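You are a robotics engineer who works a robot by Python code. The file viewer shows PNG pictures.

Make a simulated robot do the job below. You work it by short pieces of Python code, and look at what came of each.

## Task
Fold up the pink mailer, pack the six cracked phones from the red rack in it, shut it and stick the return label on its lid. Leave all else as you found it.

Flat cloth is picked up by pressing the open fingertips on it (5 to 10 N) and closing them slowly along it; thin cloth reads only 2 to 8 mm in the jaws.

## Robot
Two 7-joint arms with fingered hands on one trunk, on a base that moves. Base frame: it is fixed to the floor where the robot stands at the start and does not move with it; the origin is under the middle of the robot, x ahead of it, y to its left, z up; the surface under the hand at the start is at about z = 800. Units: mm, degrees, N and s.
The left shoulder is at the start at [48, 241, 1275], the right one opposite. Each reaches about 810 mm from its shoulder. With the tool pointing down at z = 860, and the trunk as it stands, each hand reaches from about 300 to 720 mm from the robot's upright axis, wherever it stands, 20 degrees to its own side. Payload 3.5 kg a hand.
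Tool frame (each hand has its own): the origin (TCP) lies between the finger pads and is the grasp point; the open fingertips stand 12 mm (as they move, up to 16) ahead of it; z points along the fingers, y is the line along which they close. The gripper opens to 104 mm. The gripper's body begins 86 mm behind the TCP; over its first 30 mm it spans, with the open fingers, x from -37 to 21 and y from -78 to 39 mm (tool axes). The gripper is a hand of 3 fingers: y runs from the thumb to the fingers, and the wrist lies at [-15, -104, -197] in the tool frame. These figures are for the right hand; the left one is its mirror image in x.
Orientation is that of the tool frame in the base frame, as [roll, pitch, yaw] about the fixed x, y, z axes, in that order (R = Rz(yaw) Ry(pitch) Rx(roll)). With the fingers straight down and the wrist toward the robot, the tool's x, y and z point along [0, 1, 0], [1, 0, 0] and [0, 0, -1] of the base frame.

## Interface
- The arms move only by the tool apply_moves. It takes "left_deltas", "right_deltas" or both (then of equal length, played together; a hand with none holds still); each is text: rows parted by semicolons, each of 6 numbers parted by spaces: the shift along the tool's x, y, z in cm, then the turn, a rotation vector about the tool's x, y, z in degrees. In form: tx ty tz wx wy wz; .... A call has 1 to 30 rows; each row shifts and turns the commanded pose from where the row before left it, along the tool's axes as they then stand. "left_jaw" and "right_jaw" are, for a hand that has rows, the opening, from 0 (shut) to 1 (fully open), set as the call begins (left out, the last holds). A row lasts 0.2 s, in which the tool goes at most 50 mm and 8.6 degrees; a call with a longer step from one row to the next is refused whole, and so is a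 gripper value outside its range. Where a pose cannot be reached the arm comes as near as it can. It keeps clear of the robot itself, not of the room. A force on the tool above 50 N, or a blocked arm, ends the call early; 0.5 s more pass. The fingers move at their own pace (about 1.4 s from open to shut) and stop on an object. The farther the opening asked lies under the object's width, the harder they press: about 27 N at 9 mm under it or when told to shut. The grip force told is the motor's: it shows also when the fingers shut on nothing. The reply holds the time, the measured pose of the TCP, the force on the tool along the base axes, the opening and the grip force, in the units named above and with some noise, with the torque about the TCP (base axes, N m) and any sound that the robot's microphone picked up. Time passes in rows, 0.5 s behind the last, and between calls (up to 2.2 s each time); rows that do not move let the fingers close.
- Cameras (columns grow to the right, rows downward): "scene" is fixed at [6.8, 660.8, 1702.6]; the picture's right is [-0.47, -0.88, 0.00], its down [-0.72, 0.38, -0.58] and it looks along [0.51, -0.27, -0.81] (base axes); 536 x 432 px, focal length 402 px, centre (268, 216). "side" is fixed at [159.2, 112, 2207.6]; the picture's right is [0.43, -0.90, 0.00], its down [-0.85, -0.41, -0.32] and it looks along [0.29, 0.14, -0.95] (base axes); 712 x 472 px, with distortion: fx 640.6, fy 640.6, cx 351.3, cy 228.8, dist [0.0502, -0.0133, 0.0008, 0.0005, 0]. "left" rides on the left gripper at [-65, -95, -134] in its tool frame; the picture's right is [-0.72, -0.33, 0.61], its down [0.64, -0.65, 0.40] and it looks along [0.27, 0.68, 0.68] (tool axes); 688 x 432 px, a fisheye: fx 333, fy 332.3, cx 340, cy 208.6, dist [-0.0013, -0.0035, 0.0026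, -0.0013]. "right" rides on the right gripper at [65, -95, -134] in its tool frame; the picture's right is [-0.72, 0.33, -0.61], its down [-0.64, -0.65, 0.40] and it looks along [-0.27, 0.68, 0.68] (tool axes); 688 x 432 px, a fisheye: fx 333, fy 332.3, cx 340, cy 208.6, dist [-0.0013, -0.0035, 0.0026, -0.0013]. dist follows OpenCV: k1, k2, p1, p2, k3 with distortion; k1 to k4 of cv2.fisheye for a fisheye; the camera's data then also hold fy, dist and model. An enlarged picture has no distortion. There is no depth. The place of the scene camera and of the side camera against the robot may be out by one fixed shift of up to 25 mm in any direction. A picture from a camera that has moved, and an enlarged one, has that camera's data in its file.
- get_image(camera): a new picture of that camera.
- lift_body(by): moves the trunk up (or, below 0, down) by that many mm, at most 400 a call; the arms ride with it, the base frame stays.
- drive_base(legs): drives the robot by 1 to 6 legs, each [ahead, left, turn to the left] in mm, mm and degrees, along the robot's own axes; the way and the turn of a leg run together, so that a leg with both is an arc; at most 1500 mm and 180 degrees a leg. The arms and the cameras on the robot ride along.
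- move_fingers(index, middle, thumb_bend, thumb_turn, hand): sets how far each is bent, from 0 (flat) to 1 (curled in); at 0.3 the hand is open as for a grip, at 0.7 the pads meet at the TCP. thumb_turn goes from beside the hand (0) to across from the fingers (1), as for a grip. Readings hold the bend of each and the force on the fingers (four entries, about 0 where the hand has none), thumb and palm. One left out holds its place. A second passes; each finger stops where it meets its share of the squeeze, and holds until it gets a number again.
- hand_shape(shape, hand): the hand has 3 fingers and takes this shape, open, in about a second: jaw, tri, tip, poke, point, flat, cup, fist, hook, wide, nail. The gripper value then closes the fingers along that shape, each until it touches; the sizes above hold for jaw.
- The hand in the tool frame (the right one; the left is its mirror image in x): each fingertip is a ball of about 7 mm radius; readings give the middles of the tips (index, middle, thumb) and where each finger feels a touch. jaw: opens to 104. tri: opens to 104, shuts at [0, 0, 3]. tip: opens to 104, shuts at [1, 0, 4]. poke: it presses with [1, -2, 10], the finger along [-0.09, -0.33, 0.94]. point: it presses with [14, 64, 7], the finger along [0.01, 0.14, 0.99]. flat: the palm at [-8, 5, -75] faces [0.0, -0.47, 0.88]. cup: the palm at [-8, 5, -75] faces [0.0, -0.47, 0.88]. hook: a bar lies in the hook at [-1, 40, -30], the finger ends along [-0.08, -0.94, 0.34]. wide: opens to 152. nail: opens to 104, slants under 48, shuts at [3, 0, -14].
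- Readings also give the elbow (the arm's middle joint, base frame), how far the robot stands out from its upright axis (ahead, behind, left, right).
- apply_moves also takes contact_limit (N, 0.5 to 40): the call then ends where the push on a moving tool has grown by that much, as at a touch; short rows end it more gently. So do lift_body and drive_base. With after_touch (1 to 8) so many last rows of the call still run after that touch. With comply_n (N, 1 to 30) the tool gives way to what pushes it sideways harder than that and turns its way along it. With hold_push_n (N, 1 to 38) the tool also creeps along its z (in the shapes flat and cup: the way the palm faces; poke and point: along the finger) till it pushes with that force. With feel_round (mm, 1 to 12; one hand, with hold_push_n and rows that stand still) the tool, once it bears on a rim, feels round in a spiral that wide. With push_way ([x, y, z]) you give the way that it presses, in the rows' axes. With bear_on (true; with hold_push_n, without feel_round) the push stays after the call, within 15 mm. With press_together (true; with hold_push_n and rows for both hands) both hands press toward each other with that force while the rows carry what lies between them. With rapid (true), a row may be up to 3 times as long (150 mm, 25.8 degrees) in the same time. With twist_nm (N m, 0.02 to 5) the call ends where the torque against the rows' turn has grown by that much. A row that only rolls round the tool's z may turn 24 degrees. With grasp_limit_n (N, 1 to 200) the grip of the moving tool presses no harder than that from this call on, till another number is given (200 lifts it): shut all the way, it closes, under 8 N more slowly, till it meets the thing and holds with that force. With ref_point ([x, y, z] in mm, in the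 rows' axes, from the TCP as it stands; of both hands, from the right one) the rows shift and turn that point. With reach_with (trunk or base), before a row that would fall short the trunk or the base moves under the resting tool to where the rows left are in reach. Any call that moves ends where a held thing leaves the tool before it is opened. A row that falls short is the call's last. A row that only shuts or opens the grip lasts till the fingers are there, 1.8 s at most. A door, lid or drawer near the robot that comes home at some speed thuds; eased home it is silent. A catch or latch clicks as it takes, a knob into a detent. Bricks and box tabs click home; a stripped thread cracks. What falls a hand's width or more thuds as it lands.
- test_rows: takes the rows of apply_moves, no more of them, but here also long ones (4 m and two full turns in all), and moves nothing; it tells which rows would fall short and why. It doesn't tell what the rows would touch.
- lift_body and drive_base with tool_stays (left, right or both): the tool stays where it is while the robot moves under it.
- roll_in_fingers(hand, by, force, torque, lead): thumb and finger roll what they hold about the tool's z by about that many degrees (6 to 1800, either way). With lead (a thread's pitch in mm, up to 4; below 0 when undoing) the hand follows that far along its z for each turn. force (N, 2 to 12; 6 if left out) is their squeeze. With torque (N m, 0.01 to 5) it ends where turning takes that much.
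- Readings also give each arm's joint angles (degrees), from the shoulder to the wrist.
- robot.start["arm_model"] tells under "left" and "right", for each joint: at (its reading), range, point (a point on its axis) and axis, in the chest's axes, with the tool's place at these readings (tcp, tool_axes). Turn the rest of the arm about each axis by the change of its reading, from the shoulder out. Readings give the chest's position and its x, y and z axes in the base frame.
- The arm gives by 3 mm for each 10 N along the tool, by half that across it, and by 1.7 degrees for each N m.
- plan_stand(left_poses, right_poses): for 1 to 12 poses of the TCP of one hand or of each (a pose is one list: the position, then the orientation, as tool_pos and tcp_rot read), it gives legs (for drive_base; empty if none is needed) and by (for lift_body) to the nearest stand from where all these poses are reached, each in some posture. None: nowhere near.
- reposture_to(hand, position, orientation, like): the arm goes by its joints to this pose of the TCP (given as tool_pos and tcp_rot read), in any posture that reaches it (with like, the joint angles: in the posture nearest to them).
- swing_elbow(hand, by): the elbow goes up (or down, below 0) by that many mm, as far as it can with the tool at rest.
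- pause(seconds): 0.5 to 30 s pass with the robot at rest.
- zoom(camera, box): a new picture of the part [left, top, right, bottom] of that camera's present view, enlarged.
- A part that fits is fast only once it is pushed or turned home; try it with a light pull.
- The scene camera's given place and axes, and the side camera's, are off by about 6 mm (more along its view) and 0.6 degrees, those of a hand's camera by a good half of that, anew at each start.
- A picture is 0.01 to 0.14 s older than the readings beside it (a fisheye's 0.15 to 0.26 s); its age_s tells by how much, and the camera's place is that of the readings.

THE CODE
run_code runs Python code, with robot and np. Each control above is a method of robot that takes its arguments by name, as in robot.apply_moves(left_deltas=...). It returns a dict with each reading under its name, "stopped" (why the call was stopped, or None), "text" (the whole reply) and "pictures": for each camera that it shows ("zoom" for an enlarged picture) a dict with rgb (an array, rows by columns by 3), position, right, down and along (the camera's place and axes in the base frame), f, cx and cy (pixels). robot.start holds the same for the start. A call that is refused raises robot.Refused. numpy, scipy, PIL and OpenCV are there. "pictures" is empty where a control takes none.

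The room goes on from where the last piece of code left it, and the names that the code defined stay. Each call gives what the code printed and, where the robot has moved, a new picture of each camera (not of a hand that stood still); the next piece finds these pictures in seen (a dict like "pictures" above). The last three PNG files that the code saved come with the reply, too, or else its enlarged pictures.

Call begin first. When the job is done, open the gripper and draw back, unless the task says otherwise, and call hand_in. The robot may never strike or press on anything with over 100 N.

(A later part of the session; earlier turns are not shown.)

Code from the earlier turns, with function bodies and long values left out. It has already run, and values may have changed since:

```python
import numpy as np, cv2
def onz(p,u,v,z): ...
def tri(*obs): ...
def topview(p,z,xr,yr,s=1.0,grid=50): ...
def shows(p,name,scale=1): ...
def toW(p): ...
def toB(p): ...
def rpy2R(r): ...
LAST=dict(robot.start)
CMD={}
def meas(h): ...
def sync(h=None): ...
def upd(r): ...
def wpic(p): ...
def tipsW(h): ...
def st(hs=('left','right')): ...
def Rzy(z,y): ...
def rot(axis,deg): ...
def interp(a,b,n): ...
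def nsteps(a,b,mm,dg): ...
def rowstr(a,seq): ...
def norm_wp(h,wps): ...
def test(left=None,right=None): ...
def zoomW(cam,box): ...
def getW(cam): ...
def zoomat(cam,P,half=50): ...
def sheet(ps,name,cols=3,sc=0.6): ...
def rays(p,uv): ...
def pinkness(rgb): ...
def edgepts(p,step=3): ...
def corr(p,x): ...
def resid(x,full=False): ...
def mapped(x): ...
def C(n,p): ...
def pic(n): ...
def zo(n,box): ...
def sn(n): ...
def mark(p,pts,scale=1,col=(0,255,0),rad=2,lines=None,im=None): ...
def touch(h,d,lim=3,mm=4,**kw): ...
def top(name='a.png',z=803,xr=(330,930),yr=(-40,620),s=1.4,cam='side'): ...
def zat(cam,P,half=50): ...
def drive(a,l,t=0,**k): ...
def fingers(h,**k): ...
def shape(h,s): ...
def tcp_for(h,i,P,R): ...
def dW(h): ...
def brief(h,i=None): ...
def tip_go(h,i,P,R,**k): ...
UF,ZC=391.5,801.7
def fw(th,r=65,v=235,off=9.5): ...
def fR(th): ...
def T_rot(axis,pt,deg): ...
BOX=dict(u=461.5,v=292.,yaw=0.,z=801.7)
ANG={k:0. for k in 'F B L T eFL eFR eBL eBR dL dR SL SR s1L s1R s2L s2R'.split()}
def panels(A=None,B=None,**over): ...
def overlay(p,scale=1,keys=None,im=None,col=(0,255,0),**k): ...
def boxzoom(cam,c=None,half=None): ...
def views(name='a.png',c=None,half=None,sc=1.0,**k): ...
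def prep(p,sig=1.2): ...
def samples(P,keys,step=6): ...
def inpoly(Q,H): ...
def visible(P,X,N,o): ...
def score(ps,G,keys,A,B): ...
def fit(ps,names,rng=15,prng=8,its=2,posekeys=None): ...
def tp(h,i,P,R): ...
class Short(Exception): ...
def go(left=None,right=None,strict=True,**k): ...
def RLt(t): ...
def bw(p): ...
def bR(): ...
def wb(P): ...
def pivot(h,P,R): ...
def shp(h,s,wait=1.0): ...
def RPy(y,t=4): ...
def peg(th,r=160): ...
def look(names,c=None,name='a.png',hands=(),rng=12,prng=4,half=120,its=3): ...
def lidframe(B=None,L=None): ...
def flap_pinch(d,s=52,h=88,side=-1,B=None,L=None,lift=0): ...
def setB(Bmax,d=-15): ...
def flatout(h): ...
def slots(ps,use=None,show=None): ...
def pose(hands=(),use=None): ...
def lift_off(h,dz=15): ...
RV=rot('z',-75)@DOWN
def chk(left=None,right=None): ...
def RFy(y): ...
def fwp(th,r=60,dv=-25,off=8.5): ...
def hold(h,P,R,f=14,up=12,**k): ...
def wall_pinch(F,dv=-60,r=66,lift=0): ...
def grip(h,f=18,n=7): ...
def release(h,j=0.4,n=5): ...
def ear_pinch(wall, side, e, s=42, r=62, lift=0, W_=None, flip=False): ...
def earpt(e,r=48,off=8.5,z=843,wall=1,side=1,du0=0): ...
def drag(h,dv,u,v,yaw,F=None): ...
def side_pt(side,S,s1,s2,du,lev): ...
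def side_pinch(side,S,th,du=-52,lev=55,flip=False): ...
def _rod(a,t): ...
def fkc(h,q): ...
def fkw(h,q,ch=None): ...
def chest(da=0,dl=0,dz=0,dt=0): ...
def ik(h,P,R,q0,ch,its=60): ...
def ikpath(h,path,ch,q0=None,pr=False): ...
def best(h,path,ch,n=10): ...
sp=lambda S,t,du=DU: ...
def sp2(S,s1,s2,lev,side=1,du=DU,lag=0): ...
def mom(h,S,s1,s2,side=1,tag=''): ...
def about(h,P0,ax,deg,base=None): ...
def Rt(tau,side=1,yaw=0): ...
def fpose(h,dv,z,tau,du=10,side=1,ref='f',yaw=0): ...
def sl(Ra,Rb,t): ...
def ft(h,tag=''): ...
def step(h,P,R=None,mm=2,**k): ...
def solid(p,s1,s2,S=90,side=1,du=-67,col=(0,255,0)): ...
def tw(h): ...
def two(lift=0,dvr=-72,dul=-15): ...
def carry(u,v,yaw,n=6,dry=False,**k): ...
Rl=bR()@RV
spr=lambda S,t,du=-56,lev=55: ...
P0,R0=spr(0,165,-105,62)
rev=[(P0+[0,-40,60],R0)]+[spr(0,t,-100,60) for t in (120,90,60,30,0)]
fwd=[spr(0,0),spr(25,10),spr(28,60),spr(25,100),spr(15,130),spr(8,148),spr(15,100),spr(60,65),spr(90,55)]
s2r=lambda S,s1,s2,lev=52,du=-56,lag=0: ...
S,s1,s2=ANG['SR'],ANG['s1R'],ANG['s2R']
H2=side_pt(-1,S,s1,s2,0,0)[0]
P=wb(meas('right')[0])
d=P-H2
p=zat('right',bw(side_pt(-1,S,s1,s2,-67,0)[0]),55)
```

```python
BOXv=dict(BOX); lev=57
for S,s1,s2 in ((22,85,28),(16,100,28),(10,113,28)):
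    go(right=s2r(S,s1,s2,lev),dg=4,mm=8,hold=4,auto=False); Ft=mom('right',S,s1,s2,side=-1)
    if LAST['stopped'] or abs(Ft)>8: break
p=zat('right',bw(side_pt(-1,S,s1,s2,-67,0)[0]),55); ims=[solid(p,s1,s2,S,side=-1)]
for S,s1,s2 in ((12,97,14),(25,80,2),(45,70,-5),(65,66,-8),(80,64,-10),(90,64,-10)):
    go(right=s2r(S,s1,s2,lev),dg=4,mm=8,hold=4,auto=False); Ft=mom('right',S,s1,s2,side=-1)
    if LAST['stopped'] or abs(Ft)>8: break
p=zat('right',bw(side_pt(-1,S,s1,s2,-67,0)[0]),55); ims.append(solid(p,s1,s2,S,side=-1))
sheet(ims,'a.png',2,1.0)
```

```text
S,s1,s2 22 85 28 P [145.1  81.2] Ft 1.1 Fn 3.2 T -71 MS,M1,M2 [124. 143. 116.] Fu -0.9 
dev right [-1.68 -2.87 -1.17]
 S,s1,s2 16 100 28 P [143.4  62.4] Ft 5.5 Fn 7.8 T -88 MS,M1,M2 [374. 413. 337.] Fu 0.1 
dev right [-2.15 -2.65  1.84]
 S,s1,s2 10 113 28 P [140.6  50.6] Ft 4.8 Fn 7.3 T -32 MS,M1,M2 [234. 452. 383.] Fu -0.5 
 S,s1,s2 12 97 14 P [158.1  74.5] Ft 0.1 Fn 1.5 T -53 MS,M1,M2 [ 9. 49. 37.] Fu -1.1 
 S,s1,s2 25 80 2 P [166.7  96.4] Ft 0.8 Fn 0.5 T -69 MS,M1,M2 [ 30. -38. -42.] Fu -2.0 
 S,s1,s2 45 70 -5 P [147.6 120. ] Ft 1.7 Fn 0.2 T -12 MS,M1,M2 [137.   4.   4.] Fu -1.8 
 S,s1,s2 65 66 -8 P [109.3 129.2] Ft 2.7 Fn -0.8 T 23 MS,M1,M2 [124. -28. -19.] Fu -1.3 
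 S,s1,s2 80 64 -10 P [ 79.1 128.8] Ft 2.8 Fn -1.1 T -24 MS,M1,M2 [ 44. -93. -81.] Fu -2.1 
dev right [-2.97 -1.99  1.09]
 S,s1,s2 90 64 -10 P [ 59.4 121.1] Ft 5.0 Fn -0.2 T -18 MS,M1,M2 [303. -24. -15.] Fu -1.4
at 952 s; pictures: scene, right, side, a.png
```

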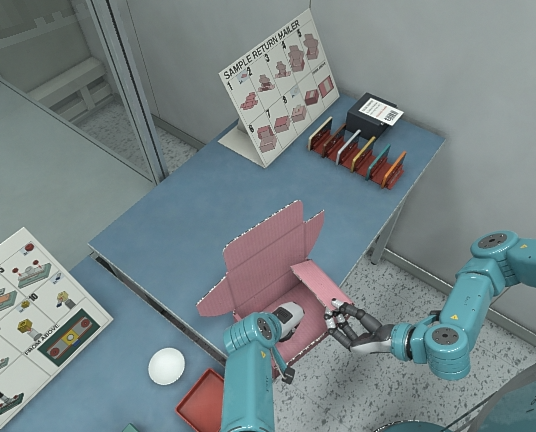

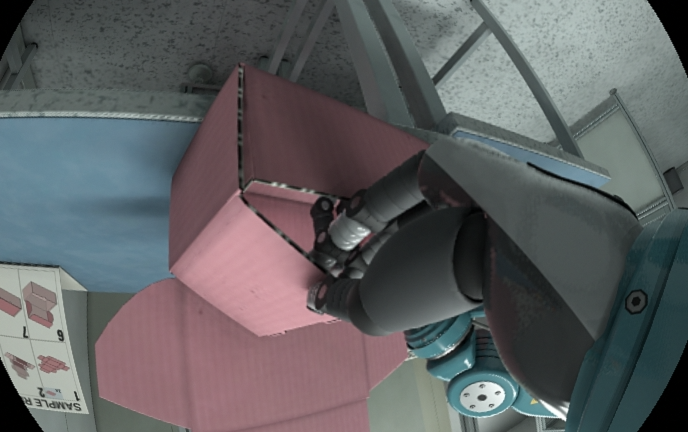

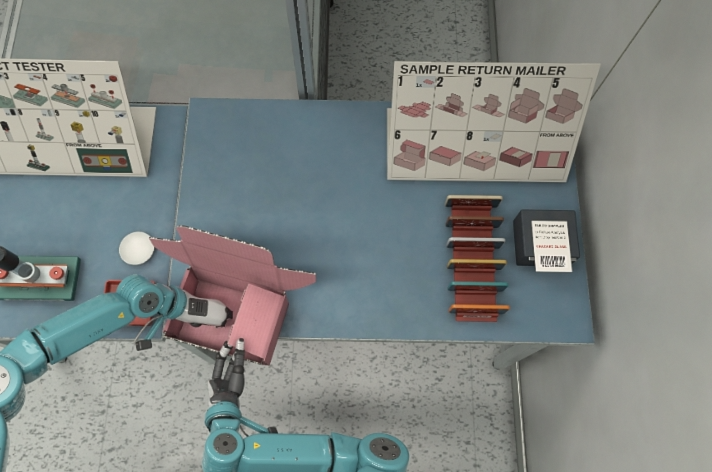

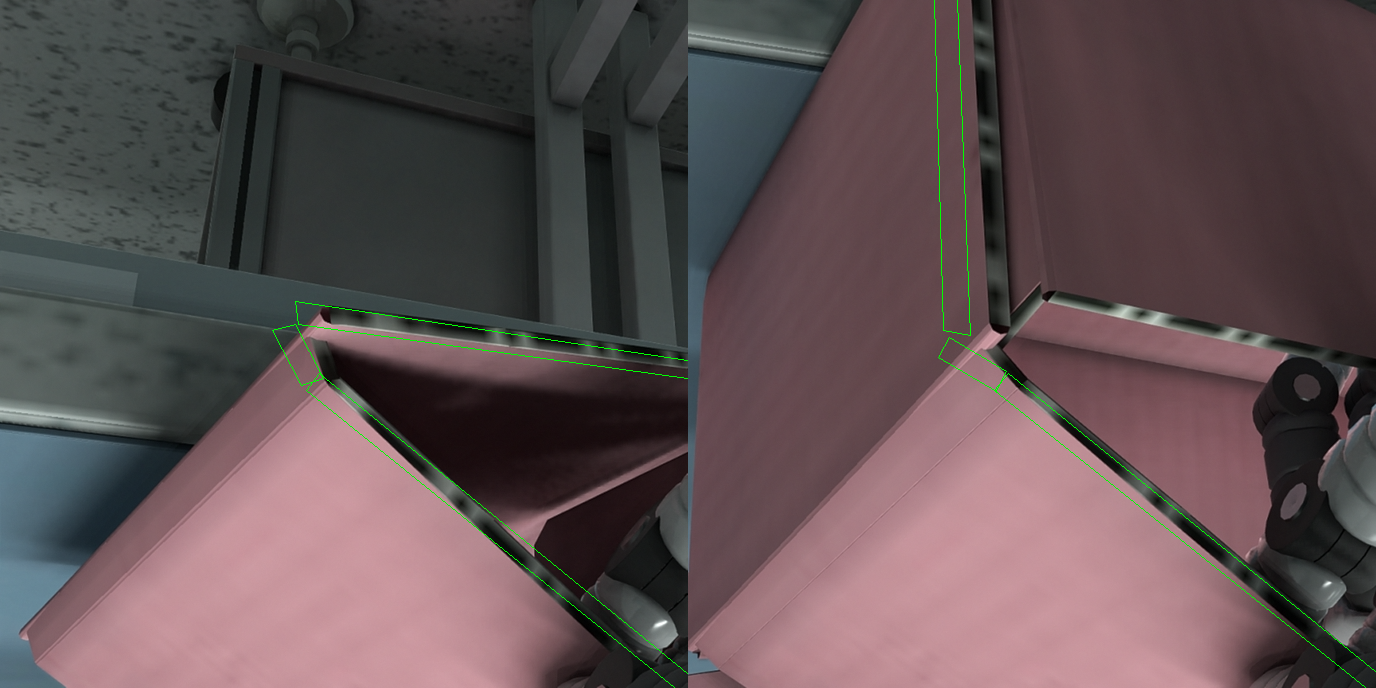

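```python
go(right=[s2r(80,60,2,lev),s2r(62,68,2,lev)],dg=4,mm=8,hold=4,auto=False); mom('right',62,68,2,side=-1)
release('right',0.3)
uax=bR()@np.array([1.,0,0]); vax=bR()@np.array([0,1.,0])
p,R=CMD['right']; go(right=(p-45*uax,R),mm=12,hold=3)
ANG.update(SR=58,s1R=70,s2R=3)
look(['u','v','yaw','SR','s1R','F','B'],name=None,hands=('left',),rng=10,prng=8)
look(['u','v','yaw','SR','s1R','F','B'],name='a.png',hands=('left',),rng=5,prng=3)
p=pic('right'); overlay(p,1.3).save('b.png')
```

```text
dev right [-2.81  0.53  1.13]
 S,s1,s2 62 68 2 P [105.9 122.9] Ft -0.4 Fn 0.4 T 0 MS,M1,M2 [ 4. 26. 23.] Fu 0.7 
{'u': 452.2, 'v': 309.8, 'yaw': -14.8, 'z': 801.7} {'F': 85.3, 'B': 84.3, 'L': -1.2, 'eFL': 84.4, 'eFR': 78.1, 'eBL': 80.0, 'eBR': 84.8, 'dR': -14.0, 'SL': 88.1, 'SR': 57.9, 's1L': 85, 's1R': 65.2, 's2L': 95, 's2R': 3}
{'u': 452.1, 'v': 309.4, 'yaw': -14.7, 'z': 801.7} {'F': 85.4, 'B': 84.3, 'L': -1.2, 'eFL': 84.4, 'eFR': 78.1, 'eBL': 80.0, 'eBR': 84.8, 'dR': -14.0, 'SL': 88.1, 'SR': 58.2, 's1L': 85, 's1R': 65.2, 's2L': 95, 's2R': 3}
at 958 s; pictures: scene, right, side, a.png, b.png
```

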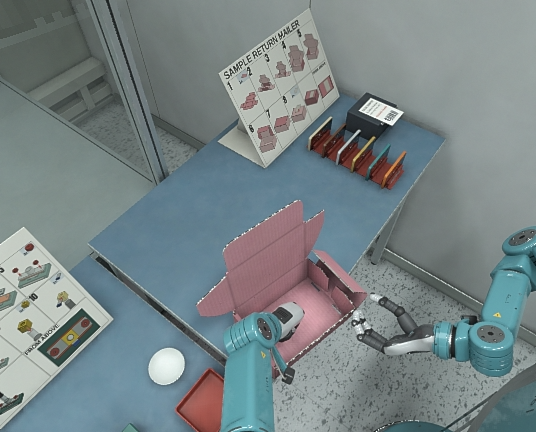

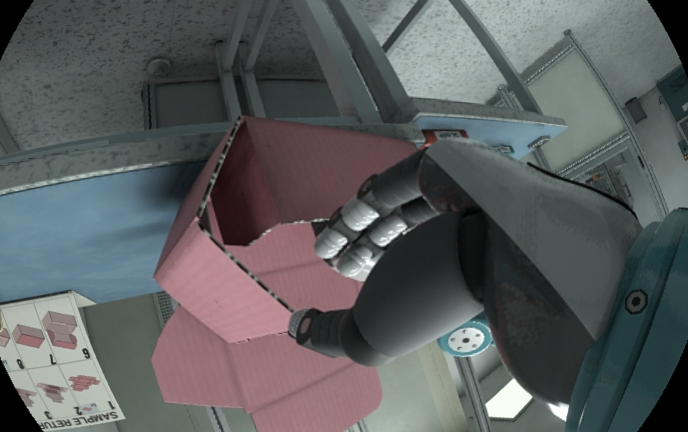

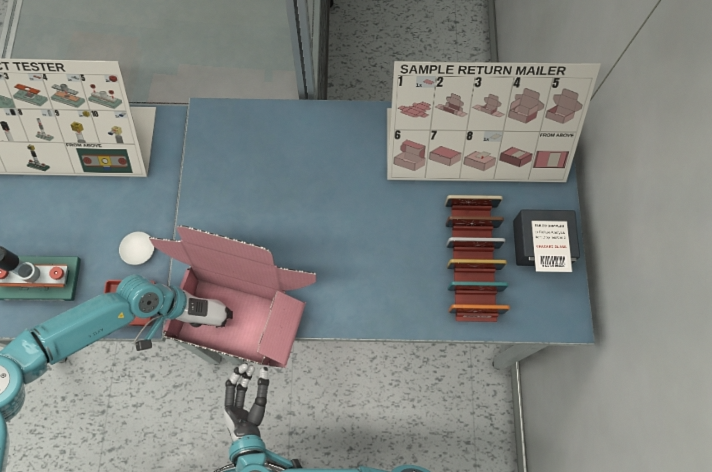

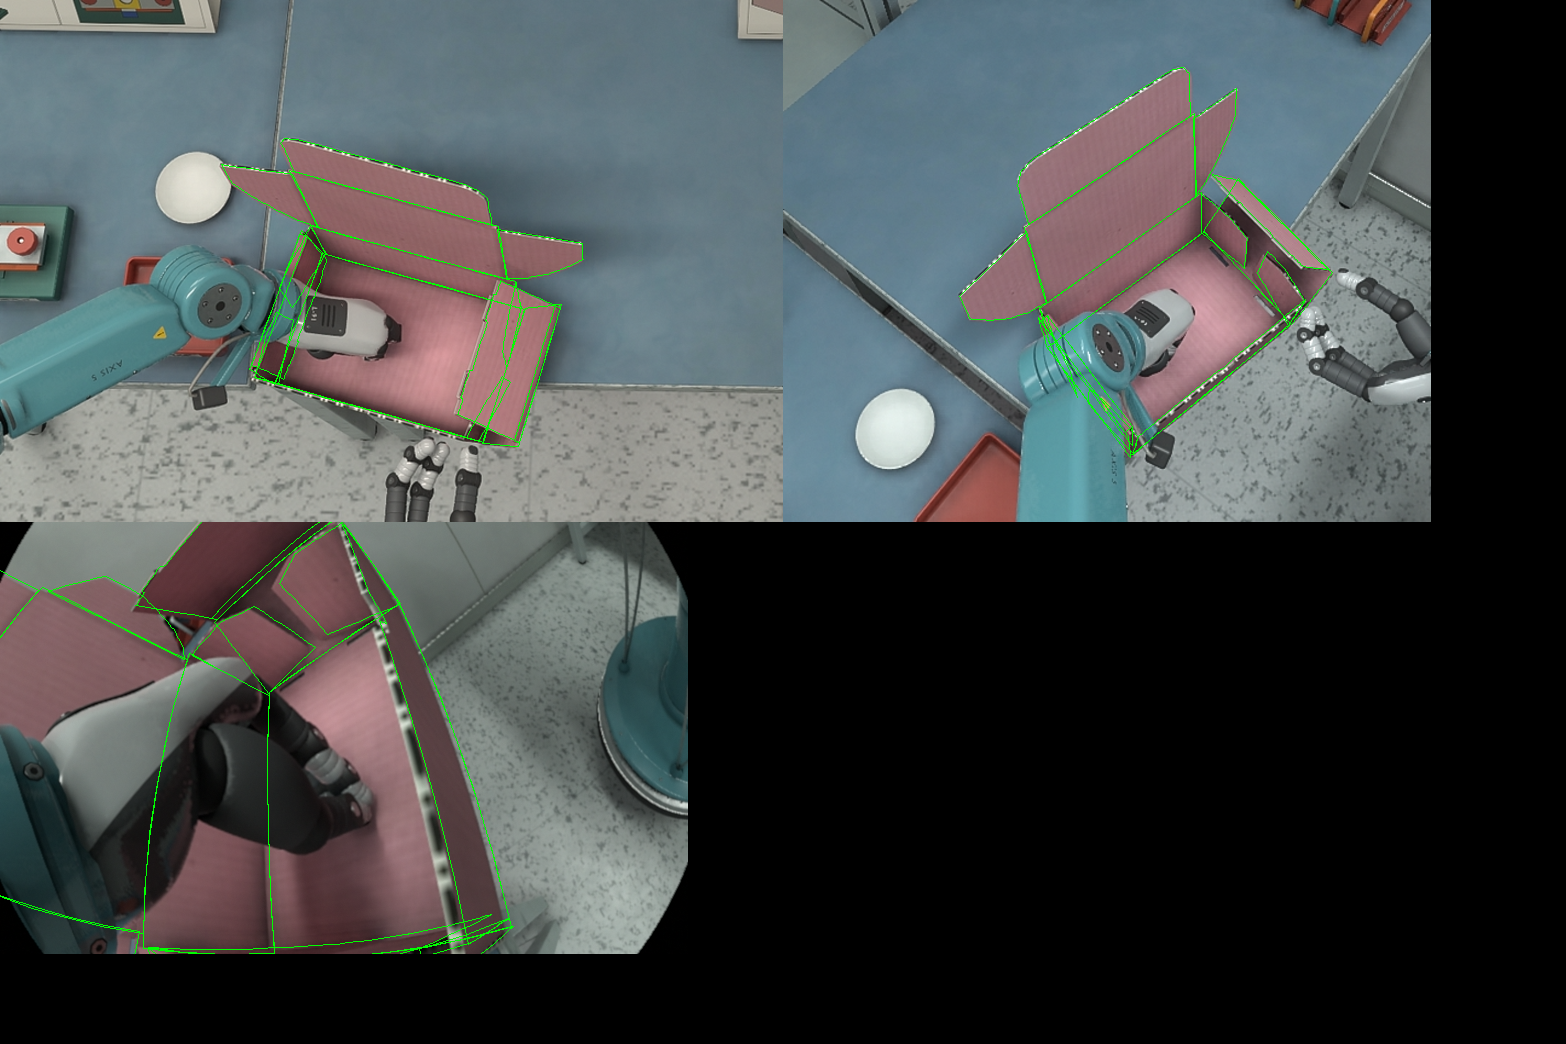

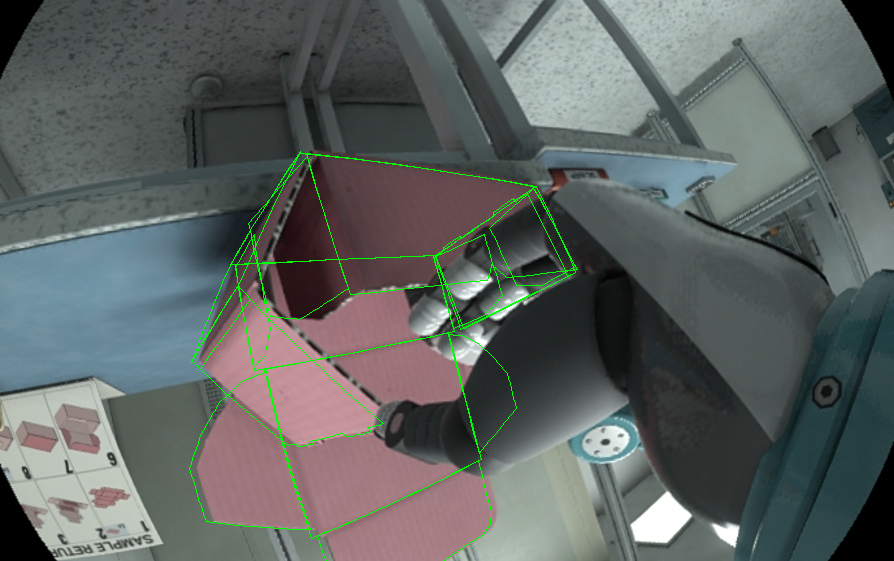

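```python
p,R=CMD['right']; R1=Rt(45,-1)
fr=lambda dv,z,tau,du=8,ref='t': fpose('right',dv,z,tau,du=du,side=-1,ref=ref)
pa=[(bw([-102,-165,900]),sl(R,R1,0.1)),(bw([-100,-215,880]),sl(R,R1,0.3)),(bw([-85,-230,885]),sl(R,R1,0.6)),fr(235,85,45,du=-50),fr(210,74,45)]
pb=[fr(117,74,45),fr(117,58,45),fr(117,52,20),fr(117,40,0)]
print(ikpath('right',pa+pb,chest())[:2]); chk(right=pa+pb)
print([ (p+R@np.array([-15,-104,-197])).round() for p,R in pa])
go(right=pa,hold=2,grasp_limit_n=200); go(right=pa[-1],hold=2); ft('right')
for dv,z in ((160,74),(135,74),(122,74),(117,72)):
    step('right',*fr(dv,z,45),mm=8); ft('right')
    if np.linalg.norm(LAST['right_force'])>10: break
ANG.update(SR=89,s1R=70,s2R=8)
look(['SR','s1R'],name='a.png',hands=('left',),rng=12,prng=3)
```

```text
(np.float64(0.04173229526984326), np.float64(0.03630306402422434))
Traceback (most recent call last):
  File "code135", line 5, in <module>
    print(ikpath('right',pa+pb,chest())[:2]); chk(right=pa+pb)
                                              ~~~^^^^^^^^^^^^^
  File "code76", line 7, in chk
    if 'fall short' in t: raise Short(t.split('\n')[0])
                          ^^^^^^^^^^^^^^^^^^^^^^^^^^^^^
Short: right hand would fall short: row 2, 3 (row 2: joint 4 at its end (1 is at the shoulder); short by 54.0 mm and 24.0 degrees; another posture of the arm reaches the last pose; with reach_with the robot looks for a place from which the rows are in reach)
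at 958 s; pictures: scene, side
```

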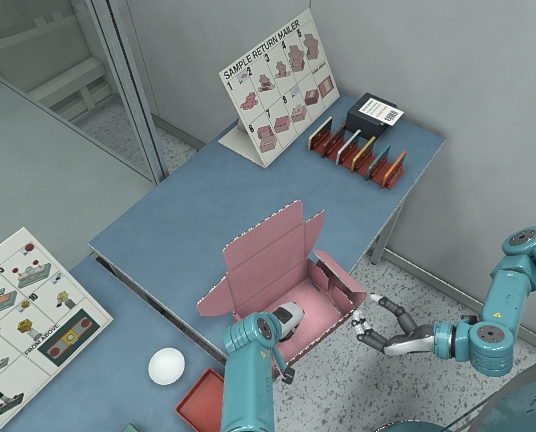

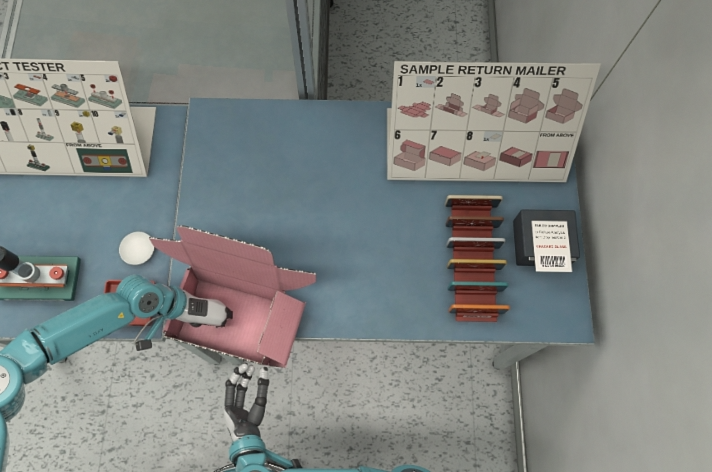

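```python
p,R=CMD['right']
pa=[(bw([-102,-165,870]),sl(R,R1,0.05)),(bw([-95,-215,835]),sl(R,R1,0.3)),(bw([-70,-240,850]),sl(R,R1,0.6)),fr(235,80,45,du=-45),fr(210,74,45)]
print(ikpath('right',pa+pb,chest())[:2]); chk(right=pa+pb)
print([ (p+R@np.array([-15,-104,-197])).round() for p,R in pa])
go(right=pa,hold=2,grasp_limit_n=200); go(right=pa[-1],hold=2); ft('right')
for dv,z in ((160,74),(135,74),(122,74),(117,72)):
    step('right',*fr(dv,z,45),mm=8); ft('right')
    if np.linalg.norm(LAST['right_force'])>10: break
ANG.update(SR=89,s1R=70,s2R=8)
look(['SR','s1R'],name='a.png',hands=('left',),rng=12,prng=3)
```

```text
(np.float64(0.040297336264756074), np.float64(7.261444888856886))
[array([110., 152., 963.]), array([144.,  54., 972.]), array([222., -45., 991.]), array([ 313., -102.,  966.]), array([370., -91., 960.])]
 right f [  11.4 -175.2  106.2] th [   9.5 -209.1   74.8] F [0.1 0.2 0. ] w 29.8 ff [0.0, 0.0, 0.0, 0.0, 0.0, 0.0] 
 right f [  11.2 -125.5  107. ] th [   9.  -159.3   75.3] F [ 0.3 -0.7 -0.1] w 30.8 ff [0.3, 0.0, 0.0, 0.0, 0.1, 0.0] 
 right f [ 12.  -99.8 107. ] th [   9.2 -134.4   75.6] F [ 0.7 -0.6  0.2] w 33.1 ff [0.1, 0.0, 0.0, 0.0, 0.4, 0.1] 
 right f [ 11.8 -86.6 106.7] th [   9.2 -120.1   75.5] F [-0.5 -1.6 -0.5] w 31.5 ff [0.1, 0.1, 0.0, 0.0, 1.1, 0.0] 
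 right f [ 12.6 -84.2 103.4] th [  10.5 -117.3   71.6] F [ 0.8 -1.7  1.1] w 28.6 ff [0.0, 0.0, 0.0, 0.0, 1.1, 0.1] 
{'u': 452.1, 'v': 309.4, 'yaw': -14.7, 'z': 801.7} {'F': 85.4, 'B': 84.3, 'L': -1.2, 'eFL': 84.4, 'eFR': 78.1, 'eBL': 80.0, 'eBR': 84.8, 'dR': -14.0, 'SL': 88.1, 'SR': 89.2, 's1L': 85, 's1R': 68.2, 's2L': 95, 's2R': 8}
at 971 s; pictures: scene, right, side, a.png
```

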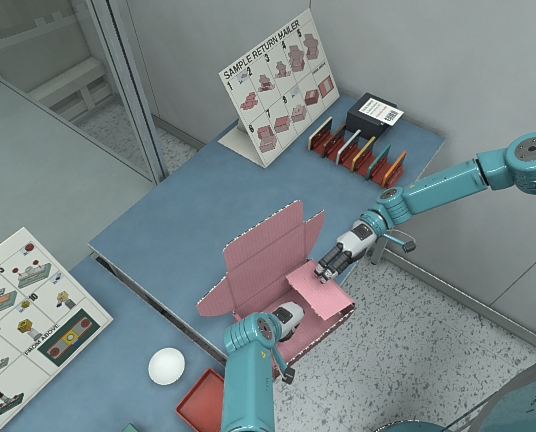

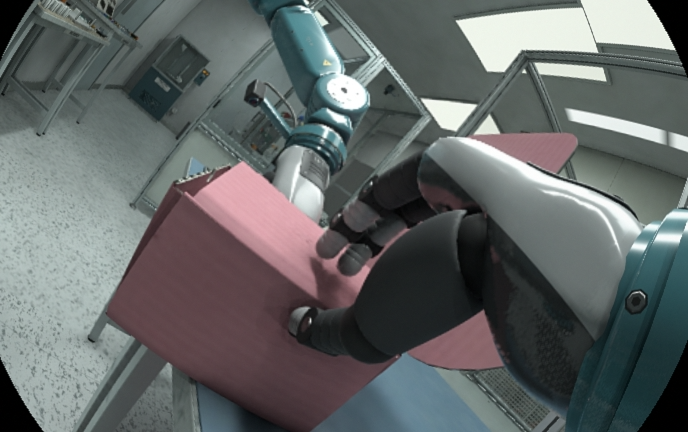

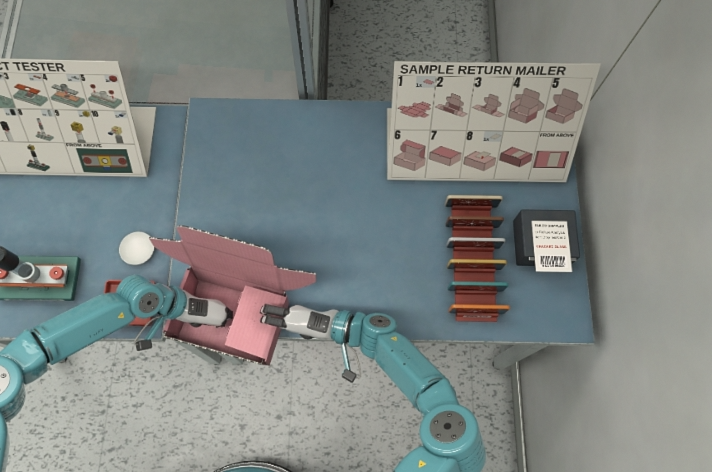

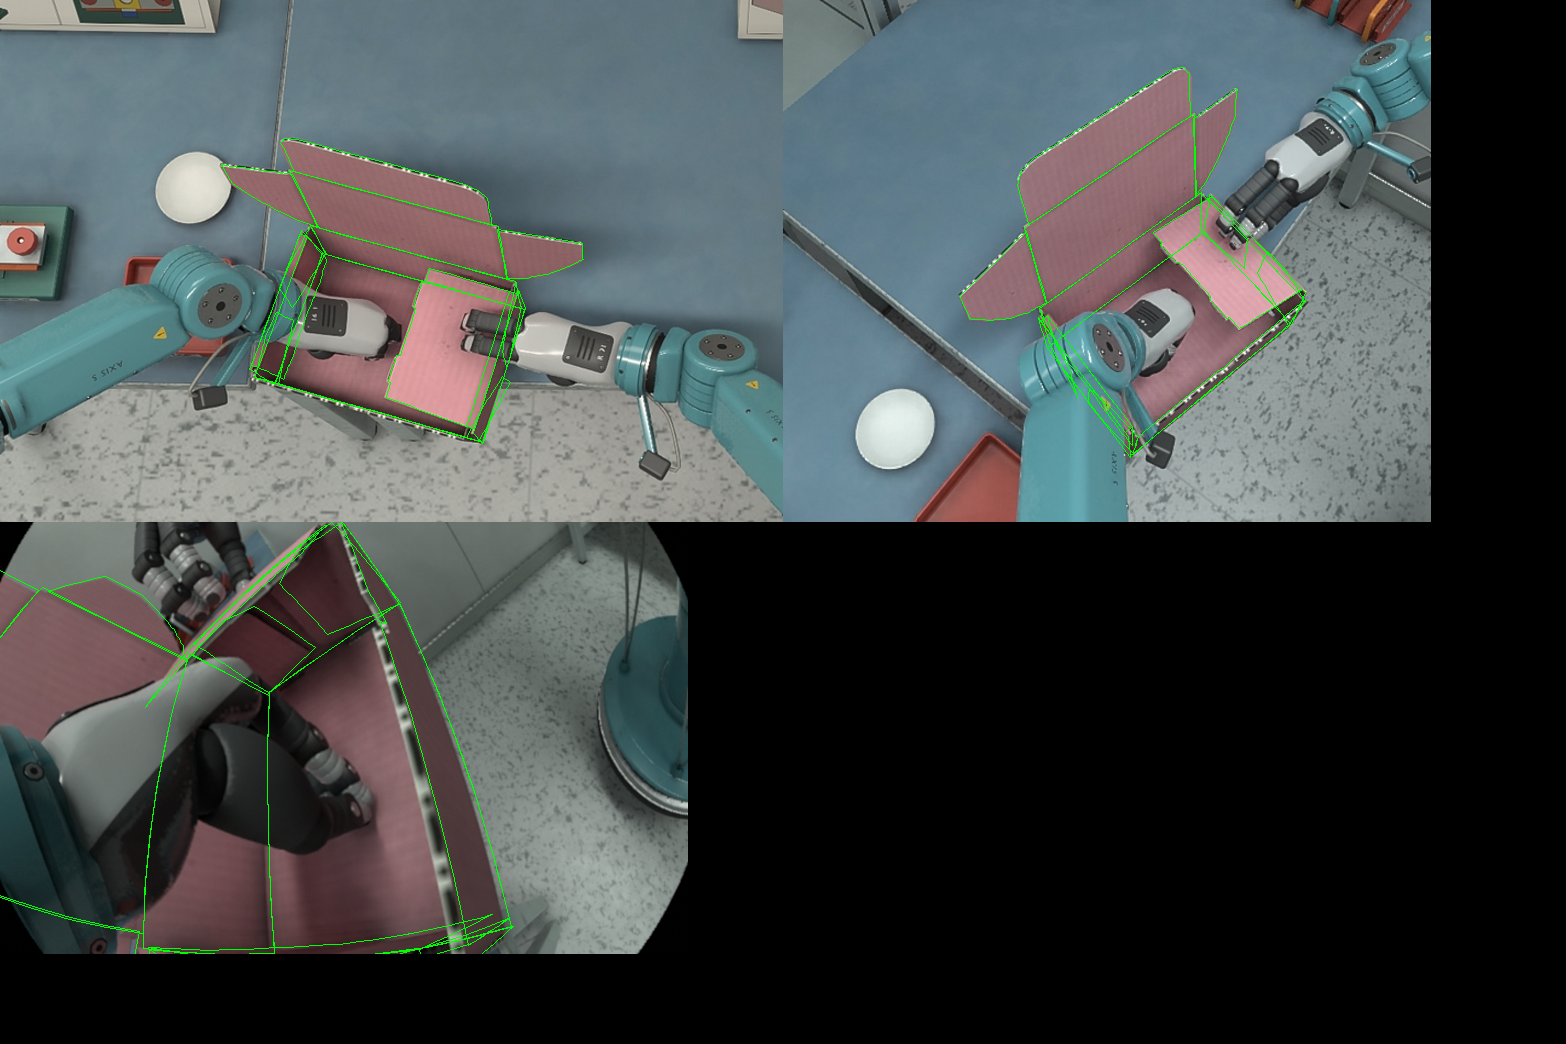

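```python
pb=[fr(116.5,z,t) for z,t in ((62,45),(54,42),(52,30),(48,15),(40,0),(32,0))]
for P,R in pb:
    step('right',P,R,mm=4,dg=4); ft('right')
    if np.linalg.norm(LAST['right_force'])>16: break
ims=[zat('left',bw([0,-95,815]),55)['rgb']]
r=go(right=(bw([8,-106,ZC+34]),Rt(0,-1)),right_jaw=0.0,grasp_limit_n=22,mm=2.5,hold=7,auto=False); ft('right')
ims.append(zat('left',bw([0,-95,815]),55)['rgb']); ims.append(zat('side',bw([-20,-100,830]),30)['rgb'])
sheet(ims,'a.png',3,0.8)
```

```text
right f [ 11.5 -83.   94. ] th [   9.7 -116.9   61.8] F [-0.3 -0.5  0.9] w 32.7 ff [0.2, 0.8, 0.0, 0.0, 0.4, 0.1] 
 right f [ 10.3 -81.4  85.8] th [   7.6 -116.8   55.8] F [1.1 0.5 2.4] w 32.0 ff [1.3, 1.5, 0.0, 0.0, 0.2, 0.1] 
 right f [ 10.4 -75.8  75.8] th [   8.9 -117.4   53.1] F [0.4 1.2 2.3] w 33.1 ff [0.8, 1.6, 0.1, 0.1, 0.1, 0.1] 
 right f [ 11.4 -70.7  60.8] th [   9.3 -116.9   50. ] F [-0.4  1.7  3.2] w 29.8 ff [1.1, 1.7, 0.1, 0.1, 0.2, 0.0] 
 right f [ 12.6 -68.7  42. ] th [  10.4 -116.3   42.6] F [0.4 0.9 1.2] w 32.2 ff [0.8, 0.8, 0.1, 0.1, 0.3, 0.1] 
 right f [ 11.7 -67.9  32.9] th [   9.5 -115.5   33.5] F [-0.9  0.7  1. ] w 31.9 ff [0.9, 0.4, 0.0, 0.0, 0.6, 0.0] 
dev right [1.42 3.61 0.2 ]
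 right f [ 10.3 -87.5  32.2] th [   8.7 -113.8   33.1] F [0.9 4.8 1. ] w 19.9 ff [12.0, 6.1, 0.1, 0.0, 12.8, 0.0]
at 983 s; pictures: scene, right, side, a.png
```

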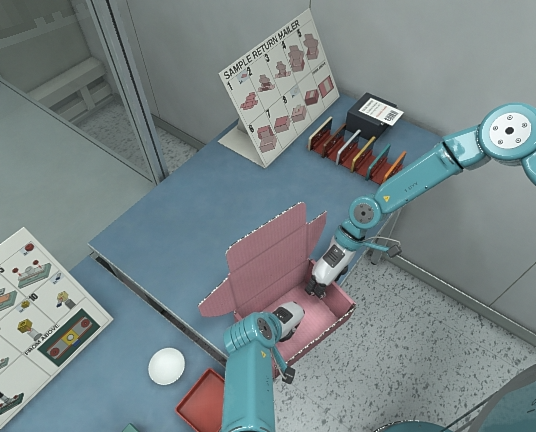

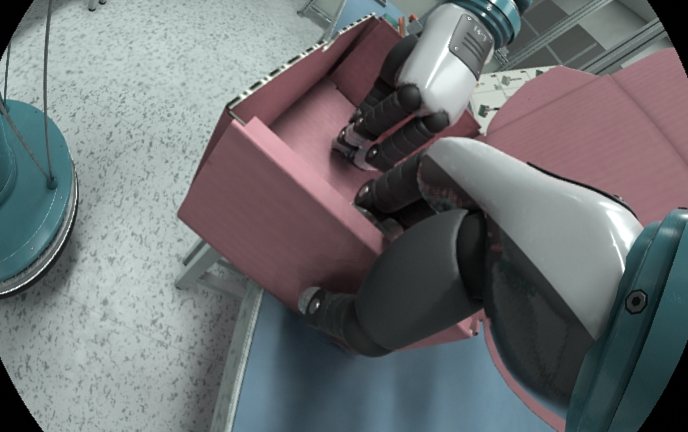

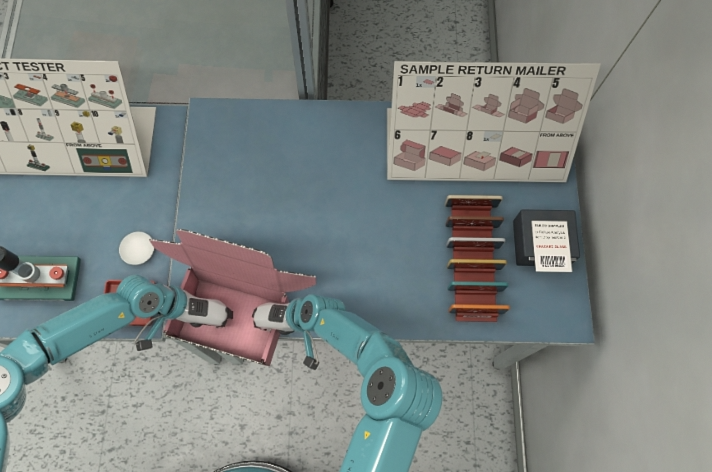

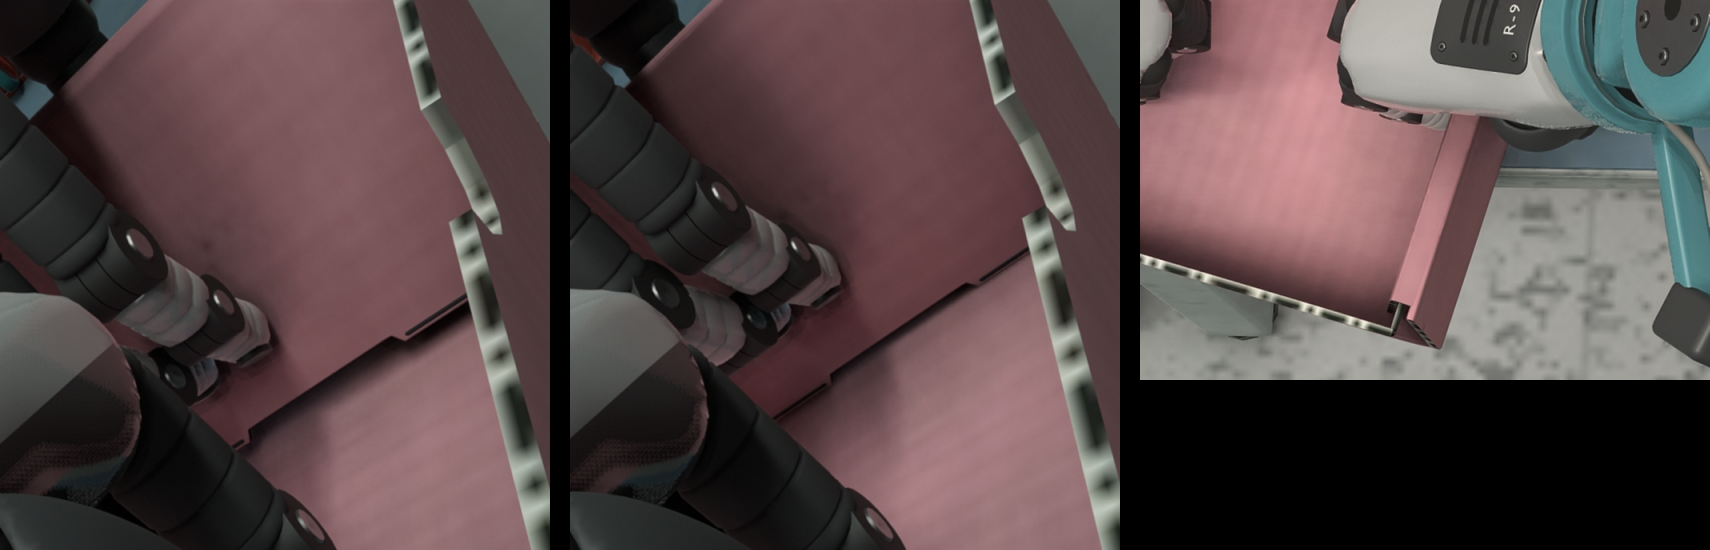

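```python
P,R=meas('right')
r=go(right=(bw([8,-104,ZC+35]),Rt(0,-1)),right_jaw=0.0,grasp_limit_n=200,mm=2.5,hold=8,auto=False); ft('right')
ims=[zat('left',bw([0,-95,815]),55)['rgb'],zat('side',bw([-20,-100,830]),30)['rgb']]
sheet(ims,'a.png',3,0.9)
```

```text
right f [ 10.2 -94.1  33. ] th [   6.9 -112.8   34.1] F [-1.7 -2.9  0.7] w 10.5 ff [11.5, 6.9, 0.1, 0.0, 21.3, 0.0]
at 985 s; pictures: scene, right, side, a.png
```

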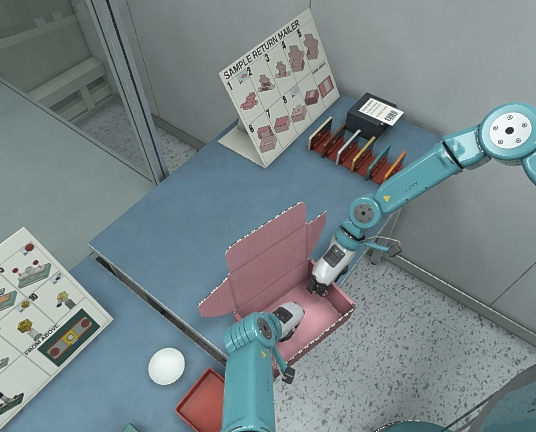

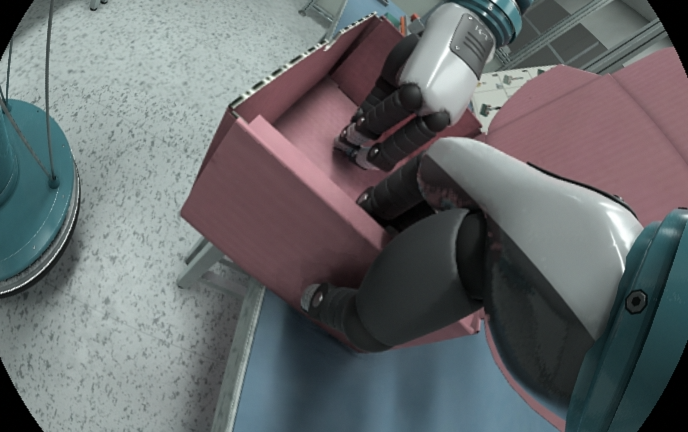

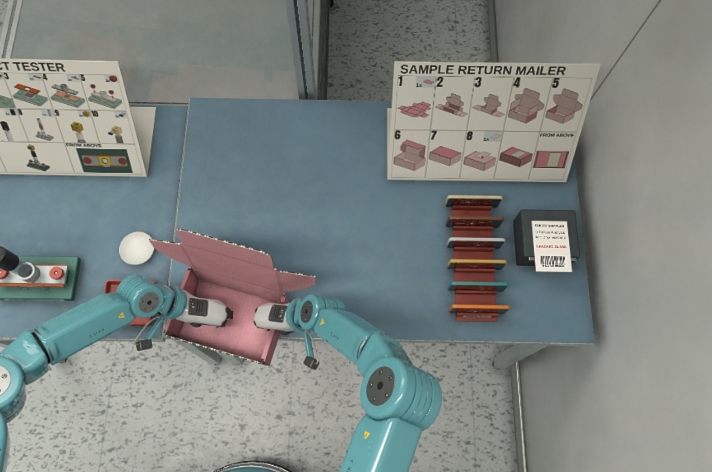

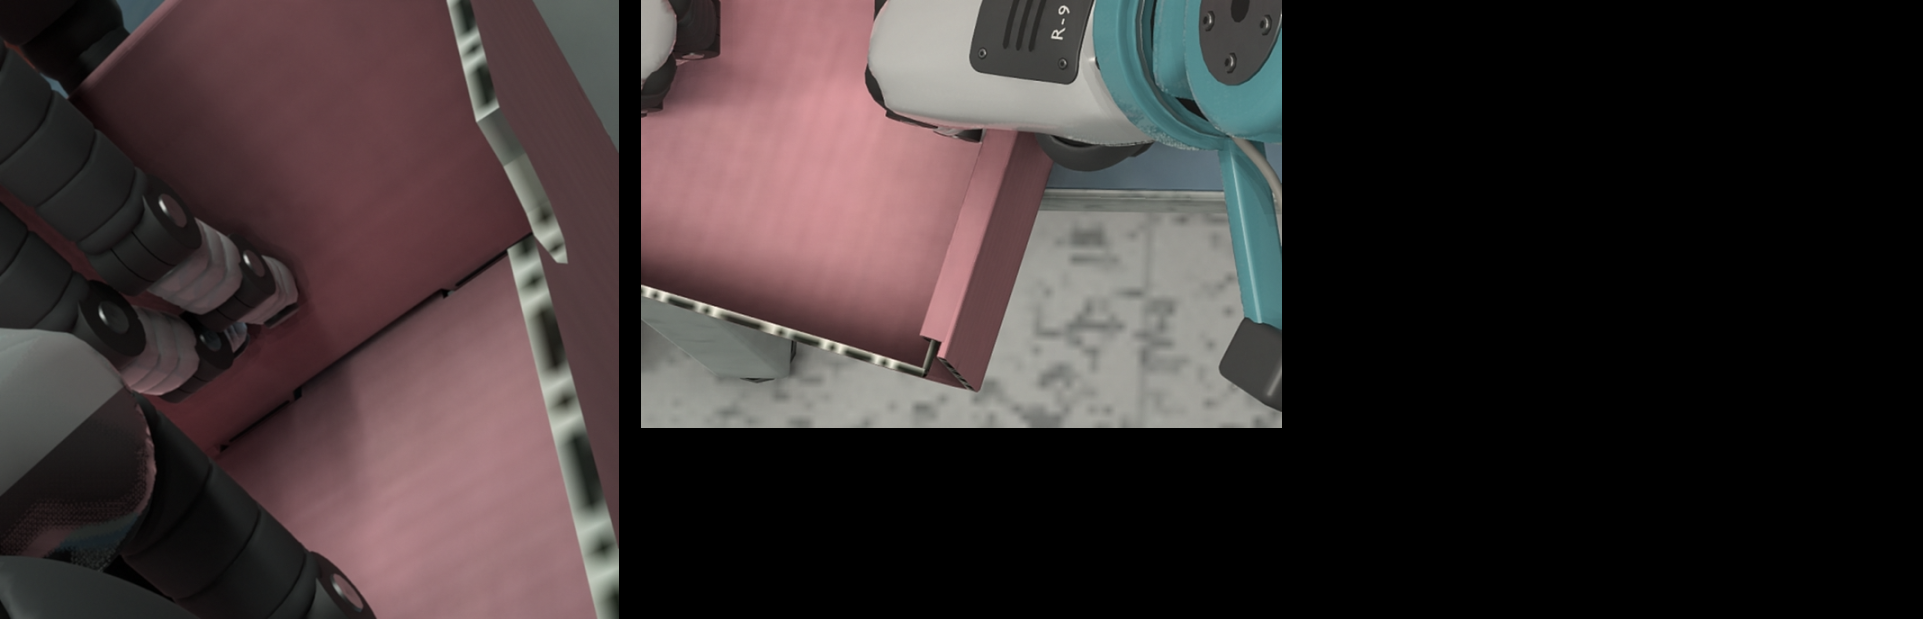

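```python
r=go(right=CMD['right'],right_jaw=0.0,grasp_limit_n=5,hold=6,auto=False); ft('right')
ims=[zat('left',bw([-10,-100,805]),32)['rgb']]
r=go(right=CMD['right'],right_jaw=0.25,hold=7,auto=False); ft('right')
ims+=[zat('left',bw([-10,-100,805]),32)['rgb'],zat('scene',bw([-20,-100,820]),22)['rgb']]
sheet(ims,'a.png',3,0.9)
```

```text
>> heard: click, click
 right f [ 11.4 -93.1  32.3] th [   9.  -115.2   32. ] F [-1.4 -2.4  1. ] w 10.0 ff [0.7, 1.0, 0.0, 0.1, 3.6, 0.0] 
 right f [ 12.3 -82.5  31.5] th [   9.9 -123.5   32.1] F [ 0.3  0.1 -0.4] w 25.7 ff [0.0, 0.1, 0.0, 0.0, 0.1, 0.0]
at 989 s; pictures: scene, right, side, a.png
```

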